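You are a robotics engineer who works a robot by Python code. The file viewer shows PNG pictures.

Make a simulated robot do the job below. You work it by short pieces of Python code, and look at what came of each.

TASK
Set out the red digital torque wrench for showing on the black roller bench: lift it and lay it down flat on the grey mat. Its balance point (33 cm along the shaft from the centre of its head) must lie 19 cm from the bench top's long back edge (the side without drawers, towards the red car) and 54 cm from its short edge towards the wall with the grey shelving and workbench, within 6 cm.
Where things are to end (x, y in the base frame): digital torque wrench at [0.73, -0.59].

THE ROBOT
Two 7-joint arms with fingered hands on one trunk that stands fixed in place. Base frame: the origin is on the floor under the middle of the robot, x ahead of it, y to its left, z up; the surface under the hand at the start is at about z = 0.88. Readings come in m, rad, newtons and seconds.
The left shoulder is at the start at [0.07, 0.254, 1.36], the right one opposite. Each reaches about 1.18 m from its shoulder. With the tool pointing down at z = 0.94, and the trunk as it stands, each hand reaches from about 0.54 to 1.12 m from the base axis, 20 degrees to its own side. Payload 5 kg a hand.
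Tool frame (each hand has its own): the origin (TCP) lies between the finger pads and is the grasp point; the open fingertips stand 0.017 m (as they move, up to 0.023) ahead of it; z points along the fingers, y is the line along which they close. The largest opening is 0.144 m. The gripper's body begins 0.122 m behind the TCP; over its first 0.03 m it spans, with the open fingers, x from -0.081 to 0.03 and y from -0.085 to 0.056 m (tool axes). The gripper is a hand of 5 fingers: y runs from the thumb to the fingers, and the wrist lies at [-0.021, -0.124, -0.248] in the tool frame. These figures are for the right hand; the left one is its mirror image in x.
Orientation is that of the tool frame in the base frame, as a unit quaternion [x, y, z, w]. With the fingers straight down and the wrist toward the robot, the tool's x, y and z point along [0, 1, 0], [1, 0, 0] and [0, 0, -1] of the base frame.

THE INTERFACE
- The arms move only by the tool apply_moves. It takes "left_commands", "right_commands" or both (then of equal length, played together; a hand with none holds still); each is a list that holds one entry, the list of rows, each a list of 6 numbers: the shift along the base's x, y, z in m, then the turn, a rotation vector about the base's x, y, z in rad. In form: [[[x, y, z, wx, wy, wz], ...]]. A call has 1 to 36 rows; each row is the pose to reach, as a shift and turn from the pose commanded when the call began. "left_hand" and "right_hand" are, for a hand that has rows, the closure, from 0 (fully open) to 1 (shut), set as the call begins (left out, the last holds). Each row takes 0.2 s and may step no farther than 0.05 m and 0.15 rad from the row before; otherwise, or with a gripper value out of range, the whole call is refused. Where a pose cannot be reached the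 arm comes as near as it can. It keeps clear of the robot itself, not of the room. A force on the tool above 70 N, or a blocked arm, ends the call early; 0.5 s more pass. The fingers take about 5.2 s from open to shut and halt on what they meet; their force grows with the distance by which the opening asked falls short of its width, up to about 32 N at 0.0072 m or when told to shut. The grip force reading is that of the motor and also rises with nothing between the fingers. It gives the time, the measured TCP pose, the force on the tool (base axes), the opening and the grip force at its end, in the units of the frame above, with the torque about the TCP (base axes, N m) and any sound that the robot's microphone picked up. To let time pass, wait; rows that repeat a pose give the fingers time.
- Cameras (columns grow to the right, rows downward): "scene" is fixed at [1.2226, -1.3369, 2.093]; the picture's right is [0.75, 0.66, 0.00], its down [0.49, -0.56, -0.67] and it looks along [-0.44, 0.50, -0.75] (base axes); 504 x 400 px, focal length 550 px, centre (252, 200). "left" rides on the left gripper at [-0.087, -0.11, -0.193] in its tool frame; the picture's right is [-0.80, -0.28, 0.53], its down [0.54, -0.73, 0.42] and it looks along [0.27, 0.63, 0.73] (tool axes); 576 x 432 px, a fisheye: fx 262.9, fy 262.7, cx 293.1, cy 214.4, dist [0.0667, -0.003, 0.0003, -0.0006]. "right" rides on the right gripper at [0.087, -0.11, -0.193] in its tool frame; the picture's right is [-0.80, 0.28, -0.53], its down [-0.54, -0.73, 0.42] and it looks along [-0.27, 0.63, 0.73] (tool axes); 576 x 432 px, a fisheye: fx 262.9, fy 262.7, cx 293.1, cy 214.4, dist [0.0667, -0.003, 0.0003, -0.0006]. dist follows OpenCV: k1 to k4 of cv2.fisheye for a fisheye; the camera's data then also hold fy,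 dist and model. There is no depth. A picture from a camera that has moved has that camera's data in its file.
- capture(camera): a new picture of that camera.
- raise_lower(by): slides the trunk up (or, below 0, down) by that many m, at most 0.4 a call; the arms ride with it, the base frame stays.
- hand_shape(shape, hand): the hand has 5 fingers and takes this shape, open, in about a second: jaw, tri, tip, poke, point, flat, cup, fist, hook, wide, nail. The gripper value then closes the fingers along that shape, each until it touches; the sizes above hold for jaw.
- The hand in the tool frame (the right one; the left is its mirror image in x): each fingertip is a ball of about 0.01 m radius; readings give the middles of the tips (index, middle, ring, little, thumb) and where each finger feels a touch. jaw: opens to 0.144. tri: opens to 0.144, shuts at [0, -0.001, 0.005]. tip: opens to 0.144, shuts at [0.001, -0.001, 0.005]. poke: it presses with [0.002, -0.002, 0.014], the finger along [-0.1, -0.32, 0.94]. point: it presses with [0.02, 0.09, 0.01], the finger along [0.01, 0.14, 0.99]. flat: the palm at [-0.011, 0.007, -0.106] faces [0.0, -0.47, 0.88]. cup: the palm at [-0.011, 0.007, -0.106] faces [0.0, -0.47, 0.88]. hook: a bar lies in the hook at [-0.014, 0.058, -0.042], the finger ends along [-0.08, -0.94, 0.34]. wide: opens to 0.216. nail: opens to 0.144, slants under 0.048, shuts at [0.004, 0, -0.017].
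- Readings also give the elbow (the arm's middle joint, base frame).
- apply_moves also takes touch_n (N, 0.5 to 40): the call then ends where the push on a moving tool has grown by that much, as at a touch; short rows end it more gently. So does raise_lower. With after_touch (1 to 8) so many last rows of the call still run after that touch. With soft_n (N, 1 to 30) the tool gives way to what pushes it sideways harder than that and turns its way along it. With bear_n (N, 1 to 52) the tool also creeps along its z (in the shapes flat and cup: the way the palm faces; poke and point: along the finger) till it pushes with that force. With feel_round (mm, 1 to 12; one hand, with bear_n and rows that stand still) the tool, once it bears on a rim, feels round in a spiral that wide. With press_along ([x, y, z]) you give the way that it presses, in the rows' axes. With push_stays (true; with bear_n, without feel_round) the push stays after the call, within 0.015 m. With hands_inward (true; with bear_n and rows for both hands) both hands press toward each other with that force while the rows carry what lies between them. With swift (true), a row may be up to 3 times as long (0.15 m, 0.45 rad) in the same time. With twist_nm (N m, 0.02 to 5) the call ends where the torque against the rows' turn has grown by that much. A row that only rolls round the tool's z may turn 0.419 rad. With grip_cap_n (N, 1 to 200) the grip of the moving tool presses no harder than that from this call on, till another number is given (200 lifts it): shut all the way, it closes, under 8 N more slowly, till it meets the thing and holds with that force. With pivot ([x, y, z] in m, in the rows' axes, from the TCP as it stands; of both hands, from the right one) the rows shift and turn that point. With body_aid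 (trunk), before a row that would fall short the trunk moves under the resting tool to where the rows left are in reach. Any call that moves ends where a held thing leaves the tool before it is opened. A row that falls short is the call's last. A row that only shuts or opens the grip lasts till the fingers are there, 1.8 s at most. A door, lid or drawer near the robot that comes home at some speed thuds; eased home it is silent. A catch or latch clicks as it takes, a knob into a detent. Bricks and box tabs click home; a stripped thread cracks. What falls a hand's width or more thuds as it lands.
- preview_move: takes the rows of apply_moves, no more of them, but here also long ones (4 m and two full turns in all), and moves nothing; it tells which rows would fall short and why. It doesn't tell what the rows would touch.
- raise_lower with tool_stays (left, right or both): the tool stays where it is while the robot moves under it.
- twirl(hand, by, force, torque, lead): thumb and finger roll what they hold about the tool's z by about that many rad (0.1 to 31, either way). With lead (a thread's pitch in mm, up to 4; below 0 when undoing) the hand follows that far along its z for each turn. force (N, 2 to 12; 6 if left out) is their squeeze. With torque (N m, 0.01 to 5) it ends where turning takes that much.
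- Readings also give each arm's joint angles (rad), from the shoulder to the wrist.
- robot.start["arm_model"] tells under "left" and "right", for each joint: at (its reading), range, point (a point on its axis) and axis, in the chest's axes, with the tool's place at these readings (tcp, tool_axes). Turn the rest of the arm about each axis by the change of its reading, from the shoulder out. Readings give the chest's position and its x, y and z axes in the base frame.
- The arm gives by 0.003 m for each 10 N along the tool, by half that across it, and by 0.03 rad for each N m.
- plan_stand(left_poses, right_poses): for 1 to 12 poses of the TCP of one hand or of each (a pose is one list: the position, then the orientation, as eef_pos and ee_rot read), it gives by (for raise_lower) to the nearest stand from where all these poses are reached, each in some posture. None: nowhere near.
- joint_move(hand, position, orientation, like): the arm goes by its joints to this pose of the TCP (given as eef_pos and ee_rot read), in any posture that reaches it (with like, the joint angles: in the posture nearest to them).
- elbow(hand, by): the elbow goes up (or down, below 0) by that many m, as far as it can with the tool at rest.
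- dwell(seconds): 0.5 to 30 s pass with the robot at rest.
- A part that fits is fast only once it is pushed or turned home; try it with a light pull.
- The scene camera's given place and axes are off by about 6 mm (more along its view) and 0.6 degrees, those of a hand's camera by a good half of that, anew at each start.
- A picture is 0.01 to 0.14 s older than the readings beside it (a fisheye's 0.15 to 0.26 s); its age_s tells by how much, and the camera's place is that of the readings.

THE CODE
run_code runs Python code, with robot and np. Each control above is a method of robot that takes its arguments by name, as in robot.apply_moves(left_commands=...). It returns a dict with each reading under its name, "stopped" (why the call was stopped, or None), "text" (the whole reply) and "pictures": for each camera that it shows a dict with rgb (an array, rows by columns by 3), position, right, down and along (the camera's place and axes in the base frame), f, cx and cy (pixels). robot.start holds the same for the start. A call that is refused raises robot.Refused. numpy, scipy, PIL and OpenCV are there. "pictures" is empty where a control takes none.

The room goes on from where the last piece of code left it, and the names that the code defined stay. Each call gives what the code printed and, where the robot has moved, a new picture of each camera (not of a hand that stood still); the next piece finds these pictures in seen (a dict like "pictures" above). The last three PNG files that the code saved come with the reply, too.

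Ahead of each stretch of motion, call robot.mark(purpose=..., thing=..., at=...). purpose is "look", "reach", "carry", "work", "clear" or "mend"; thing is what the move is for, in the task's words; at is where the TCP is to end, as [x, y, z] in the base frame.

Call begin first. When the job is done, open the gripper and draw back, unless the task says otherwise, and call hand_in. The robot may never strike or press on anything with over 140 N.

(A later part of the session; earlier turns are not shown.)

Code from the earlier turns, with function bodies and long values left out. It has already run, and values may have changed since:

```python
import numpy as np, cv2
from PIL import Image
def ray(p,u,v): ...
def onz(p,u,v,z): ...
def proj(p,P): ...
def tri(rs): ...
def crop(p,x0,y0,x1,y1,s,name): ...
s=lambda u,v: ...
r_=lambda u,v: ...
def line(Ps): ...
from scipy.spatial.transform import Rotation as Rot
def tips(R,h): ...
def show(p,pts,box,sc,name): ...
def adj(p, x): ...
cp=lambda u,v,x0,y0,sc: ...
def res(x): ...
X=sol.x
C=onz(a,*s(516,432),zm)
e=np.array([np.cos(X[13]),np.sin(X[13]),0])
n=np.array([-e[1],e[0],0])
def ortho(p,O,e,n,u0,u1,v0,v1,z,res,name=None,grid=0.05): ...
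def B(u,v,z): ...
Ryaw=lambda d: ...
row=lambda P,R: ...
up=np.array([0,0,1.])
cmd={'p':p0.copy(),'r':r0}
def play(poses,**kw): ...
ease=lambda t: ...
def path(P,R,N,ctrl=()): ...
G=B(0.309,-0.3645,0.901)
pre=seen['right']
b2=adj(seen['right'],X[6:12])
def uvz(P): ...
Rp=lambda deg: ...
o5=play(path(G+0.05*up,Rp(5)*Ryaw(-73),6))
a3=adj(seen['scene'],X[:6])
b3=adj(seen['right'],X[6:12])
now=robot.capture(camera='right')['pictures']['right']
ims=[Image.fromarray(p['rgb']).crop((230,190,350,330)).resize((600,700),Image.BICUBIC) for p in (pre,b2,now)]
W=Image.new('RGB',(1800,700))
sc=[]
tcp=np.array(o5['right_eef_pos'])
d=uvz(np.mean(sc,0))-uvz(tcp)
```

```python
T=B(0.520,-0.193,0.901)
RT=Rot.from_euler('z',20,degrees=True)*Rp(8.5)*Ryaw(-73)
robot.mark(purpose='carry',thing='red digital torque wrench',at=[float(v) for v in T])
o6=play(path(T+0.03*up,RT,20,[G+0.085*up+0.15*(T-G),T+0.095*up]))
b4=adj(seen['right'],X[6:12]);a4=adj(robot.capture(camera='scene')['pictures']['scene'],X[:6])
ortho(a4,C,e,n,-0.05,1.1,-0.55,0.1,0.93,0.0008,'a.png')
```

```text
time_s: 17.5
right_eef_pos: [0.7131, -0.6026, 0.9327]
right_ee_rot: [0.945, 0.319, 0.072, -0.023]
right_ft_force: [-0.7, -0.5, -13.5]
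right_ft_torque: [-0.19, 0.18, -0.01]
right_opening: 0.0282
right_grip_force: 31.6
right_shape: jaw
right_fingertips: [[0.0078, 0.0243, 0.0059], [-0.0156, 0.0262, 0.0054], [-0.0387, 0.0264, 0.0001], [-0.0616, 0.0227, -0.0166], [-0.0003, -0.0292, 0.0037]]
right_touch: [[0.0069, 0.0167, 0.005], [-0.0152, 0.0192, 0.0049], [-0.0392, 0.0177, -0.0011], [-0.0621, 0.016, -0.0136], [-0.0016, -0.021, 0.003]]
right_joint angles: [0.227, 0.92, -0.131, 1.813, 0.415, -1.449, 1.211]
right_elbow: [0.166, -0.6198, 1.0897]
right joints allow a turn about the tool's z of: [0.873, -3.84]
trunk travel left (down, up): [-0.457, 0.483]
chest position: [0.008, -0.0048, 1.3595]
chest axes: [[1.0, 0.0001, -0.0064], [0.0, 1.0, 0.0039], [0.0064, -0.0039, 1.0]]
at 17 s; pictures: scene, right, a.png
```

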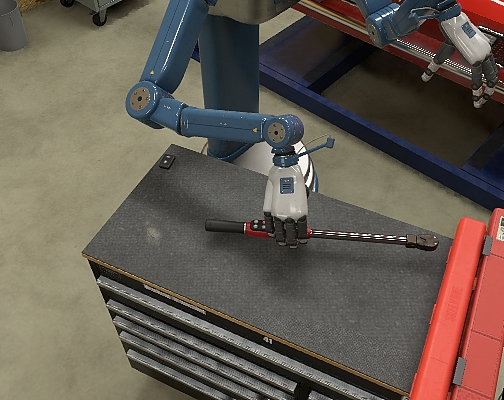

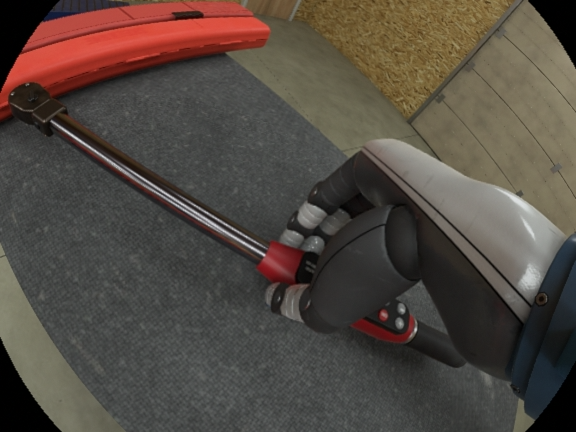

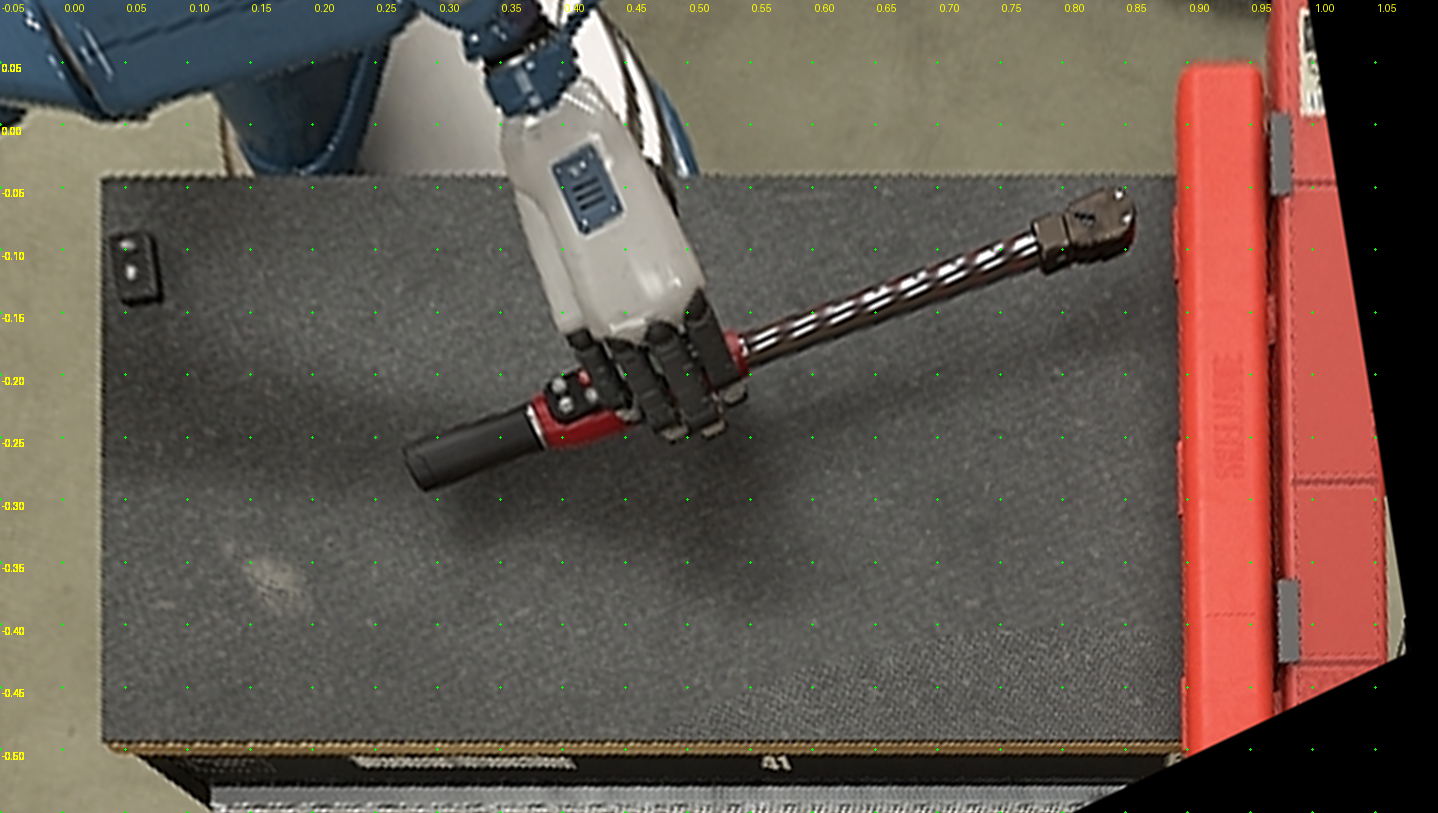

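```python
T=B(0.523,-0.193,0.900)
o7=play(path(T,RT,9),touch_n=12)
```

```text
time_s: 19.5
right_eef_pos: [0.7137, -0.6025, 0.9051]
right_ee_rot: [0.945, 0.318, 0.072, -0.023]
right_ft_force: [-2.2, 0.7, -9.1]
right_ft_torque: [-0.11, 0.32, 0.0]
right_opening: 0.0282
right_grip_force: 32.0
right_shape: jaw
right_fingertips: [[0.0078, 0.0243, 0.0059], [-0.0156, 0.0262, 0.0054], [-0.0387, 0.0264, 0.0001], [-0.0616, 0.0227, -0.0166], [-0.0003, -0.0292, 0.0037]]
right_touch: [[0.007, 0.0162, 0.0042], [-0.0153, 0.0174, 0.005], [-0.0388, 0.0177, -0.0011], [-0.0607, 0.0163, -0.0146], [-0.0023, -0.0208, 0.0037]]
right_joint angles: [0.211, 0.895, -0.147, 1.778, 0.384, -1.405, 1.215]
right_elbow: [0.1648, -0.6162, 1.0773]
right joints allow a turn about the tool's z of: [1.92, -3.84]
trunk travel left (down, up): [-0.457, 0.483]
chest position: [0.0077, -0.0048, 1.3598]
chest axes: [[1.0, -0.0001, -0.0059], [0.0001, 1.0, 0.0034], [0.0059, -0.0034, 1.0]]
at 20 s; pictures: scene, right
```

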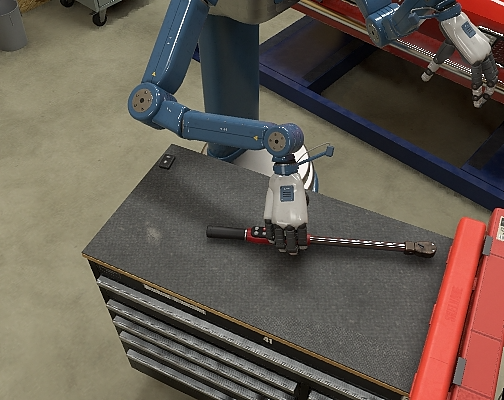

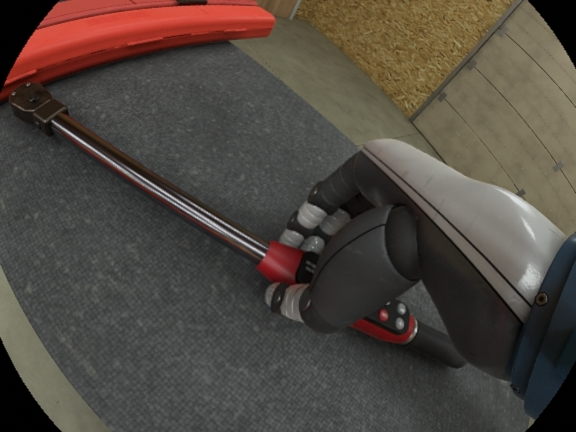

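```python
print(o7['stopped'])
P=cmd['p']-0.0015*up;Rr=cmd['r']
END=P+0.17*up+np.array([-0.06,0.06,0])
robot.mark(purpose='clear',thing='red digital torque wrench',at=[float(v) for v in END])
o8=play([(P,Rr),(P,Rr)],right_hand=0.42)
if o8['right_opening']>0.065 and not o8['stopped']:
    o9=play(path(END,Rr,11,[P+0.08*up,P+0.14*up]))
```

```text
None
time_s: 21.1
right_eef_pos: [0.7146, -0.6025, 0.9009]
right_ee_rot: [0.945, 0.319, 0.072, -0.023]
right_ft_force: [-0.4, 0.8, 1.1]
right_ft_torque: [-0.03, -0.02, -0.03]
right_opening: 0.0779
right_grip_force: 0.0
right_shape: jaw
right_fingertips: [[0.0079, 0.0505, 0.0051], [-0.0151, 0.0504, 0.0049], [-0.0391, 0.0521, -0.0002], [-0.0606, 0.0536, -0.0183], [0.0007, -0.0517, 0.0038]]
right_touch: [-, [-0.0209, 0.0497, 0.0175], -, -, -]
right_joint angles: [0.209, 0.892, -0.148, 1.77, 0.38, -1.396, 1.213]
right_elbow: [0.1646, -0.6132, 1.0734]
right joints allow a turn about the tool's z of: [1.92, -3.84]
trunk travel left (down, up): [-0.457, 0.483]
chest position: [0.0077, -0.0029, 1.3579]
chest axes: [[1.0, 0.0, -0.0052], [0.0, 1.0, 0.0027], [0.0052, -0.0027, 1.0]]
time_s: 23.8
right_eef_pos: [0.6551, -0.5431, 1.0696]
right_ee_rot: [0.946, 0.316, 0.07, -0.022]
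right_ft_force: [0.2, 0.4, -0.8]
right_ft_torque: [0.01, 0.0, -0.02]
right_opening: 0.0827
right_grip_force: 0.0
right_shape: jaw
right_fingertips: [[0.0082, 0.0509, 0.0056], [-0.0157, 0.052, 0.0056], [-0.0396, 0.0534, -0.0006], [-0.0602, 0.0549, -0.0175], [0.0006, -0.0537, 0.0043]]
right_joint angles: [0.295, 0.993, -0.061, 2.103, 0.538, -1.784, 1.279]
right_elbow: [0.177, -0.6475, 1.1206]
right joints allow a turn about the tool's z of: [1.571, -4.189]
trunk travel left (down, up): [-0.457, 0.483]
chest position: [0.0078, -0.0031, 1.358]
chest axes: [[1.0, 0.0, -0.0052], [0.0, 1.0, 0.0028], [0.0052, -0.0028, 1.0]]
at 24 s; pictures: scene, right
```

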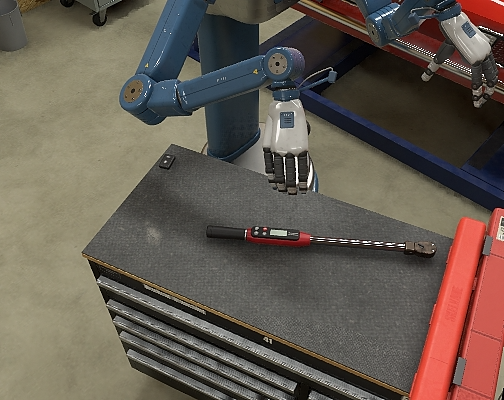

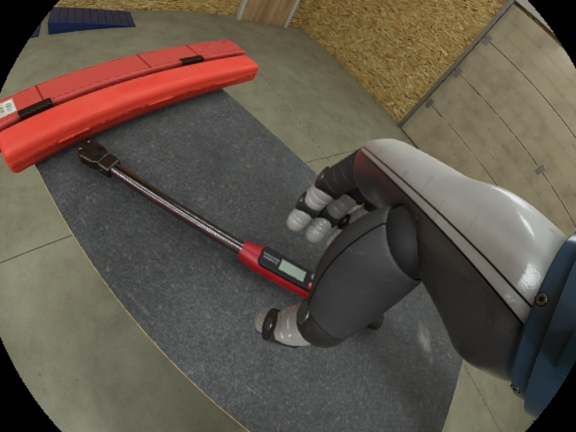

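```python
a5=adj(seen['scene'],X[:6]);b5=adj(seen['right'],X[6:12])
H,e1=tri([ray(a5,428,248),ray(b5,89,148)]);L,e2=tri([ray(a5,279,233),ray(b5,292,269.5)])
print('head',uvz(H),e1,'lcd',uvz(L),e2)
d=(L-H);d[2]=0;d/=np.linalg.norm(d);BP=H+0.33*d
print('balance',BP[:2],uvz(BP)[:2],'off',np.linalg.norm(BP[:2]-[0.73,-0.59]))
ortho(a5,C,e,n,-0.05,1.1,-0.55,0.1,0.9,0.0008,'a.png')
```

```text
head [ 0.8388 -0.0849  0.9138] [np.float64(8.91101235517324e-05), np.float64(8.911012355172841e-05)] lcd [ 0.4658 -0.2091  0.9176] [np.float64(0.00087440655171308), np.float64(0.000874406551712992)]
balance [ 0.7179 -0.5988] [ 0.5257 -0.1892] off 0.014922633257957759
at 24 s; pictures: a.png
```

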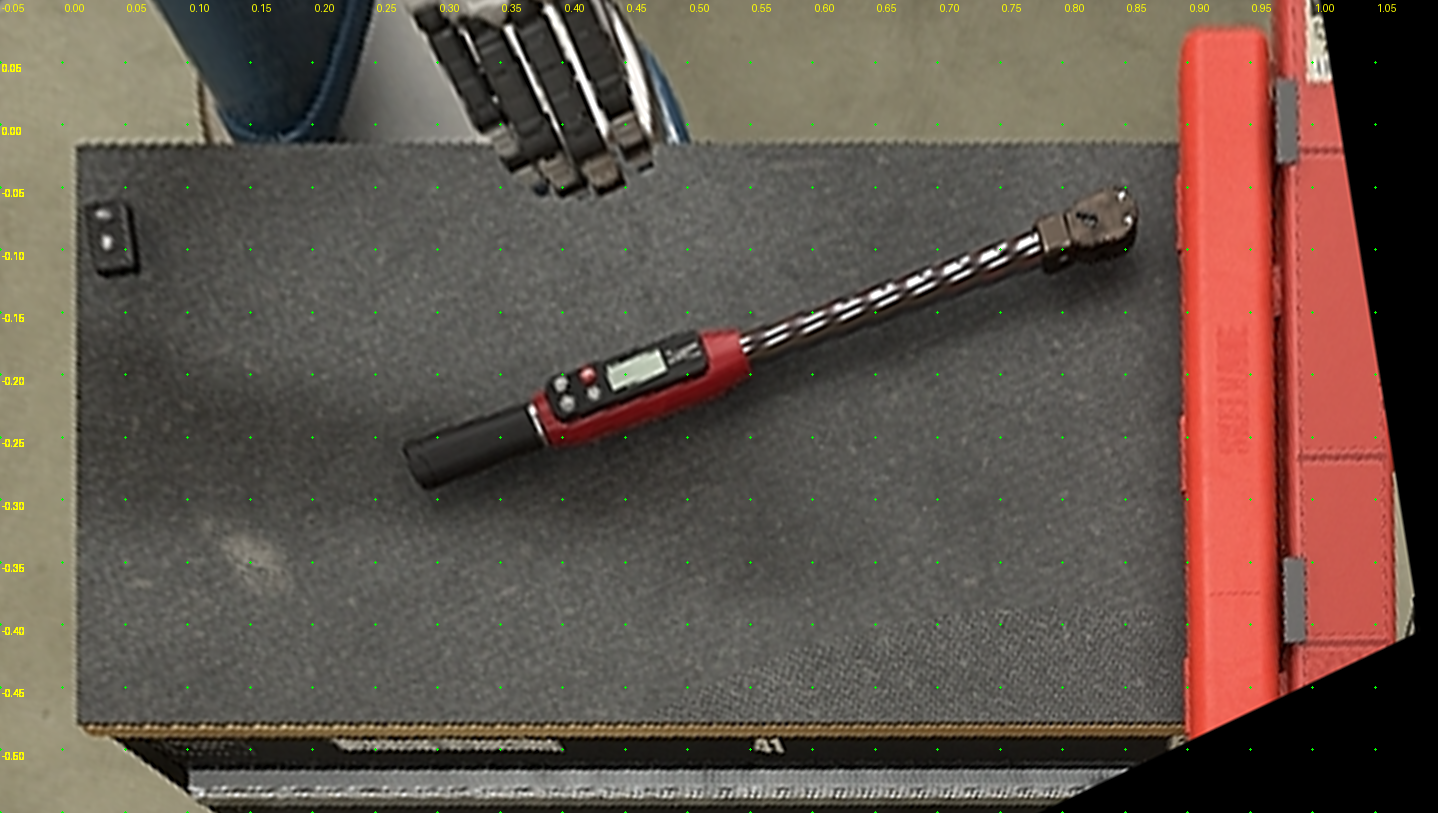

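Request:
hand_in()

```text
Handed in.
```

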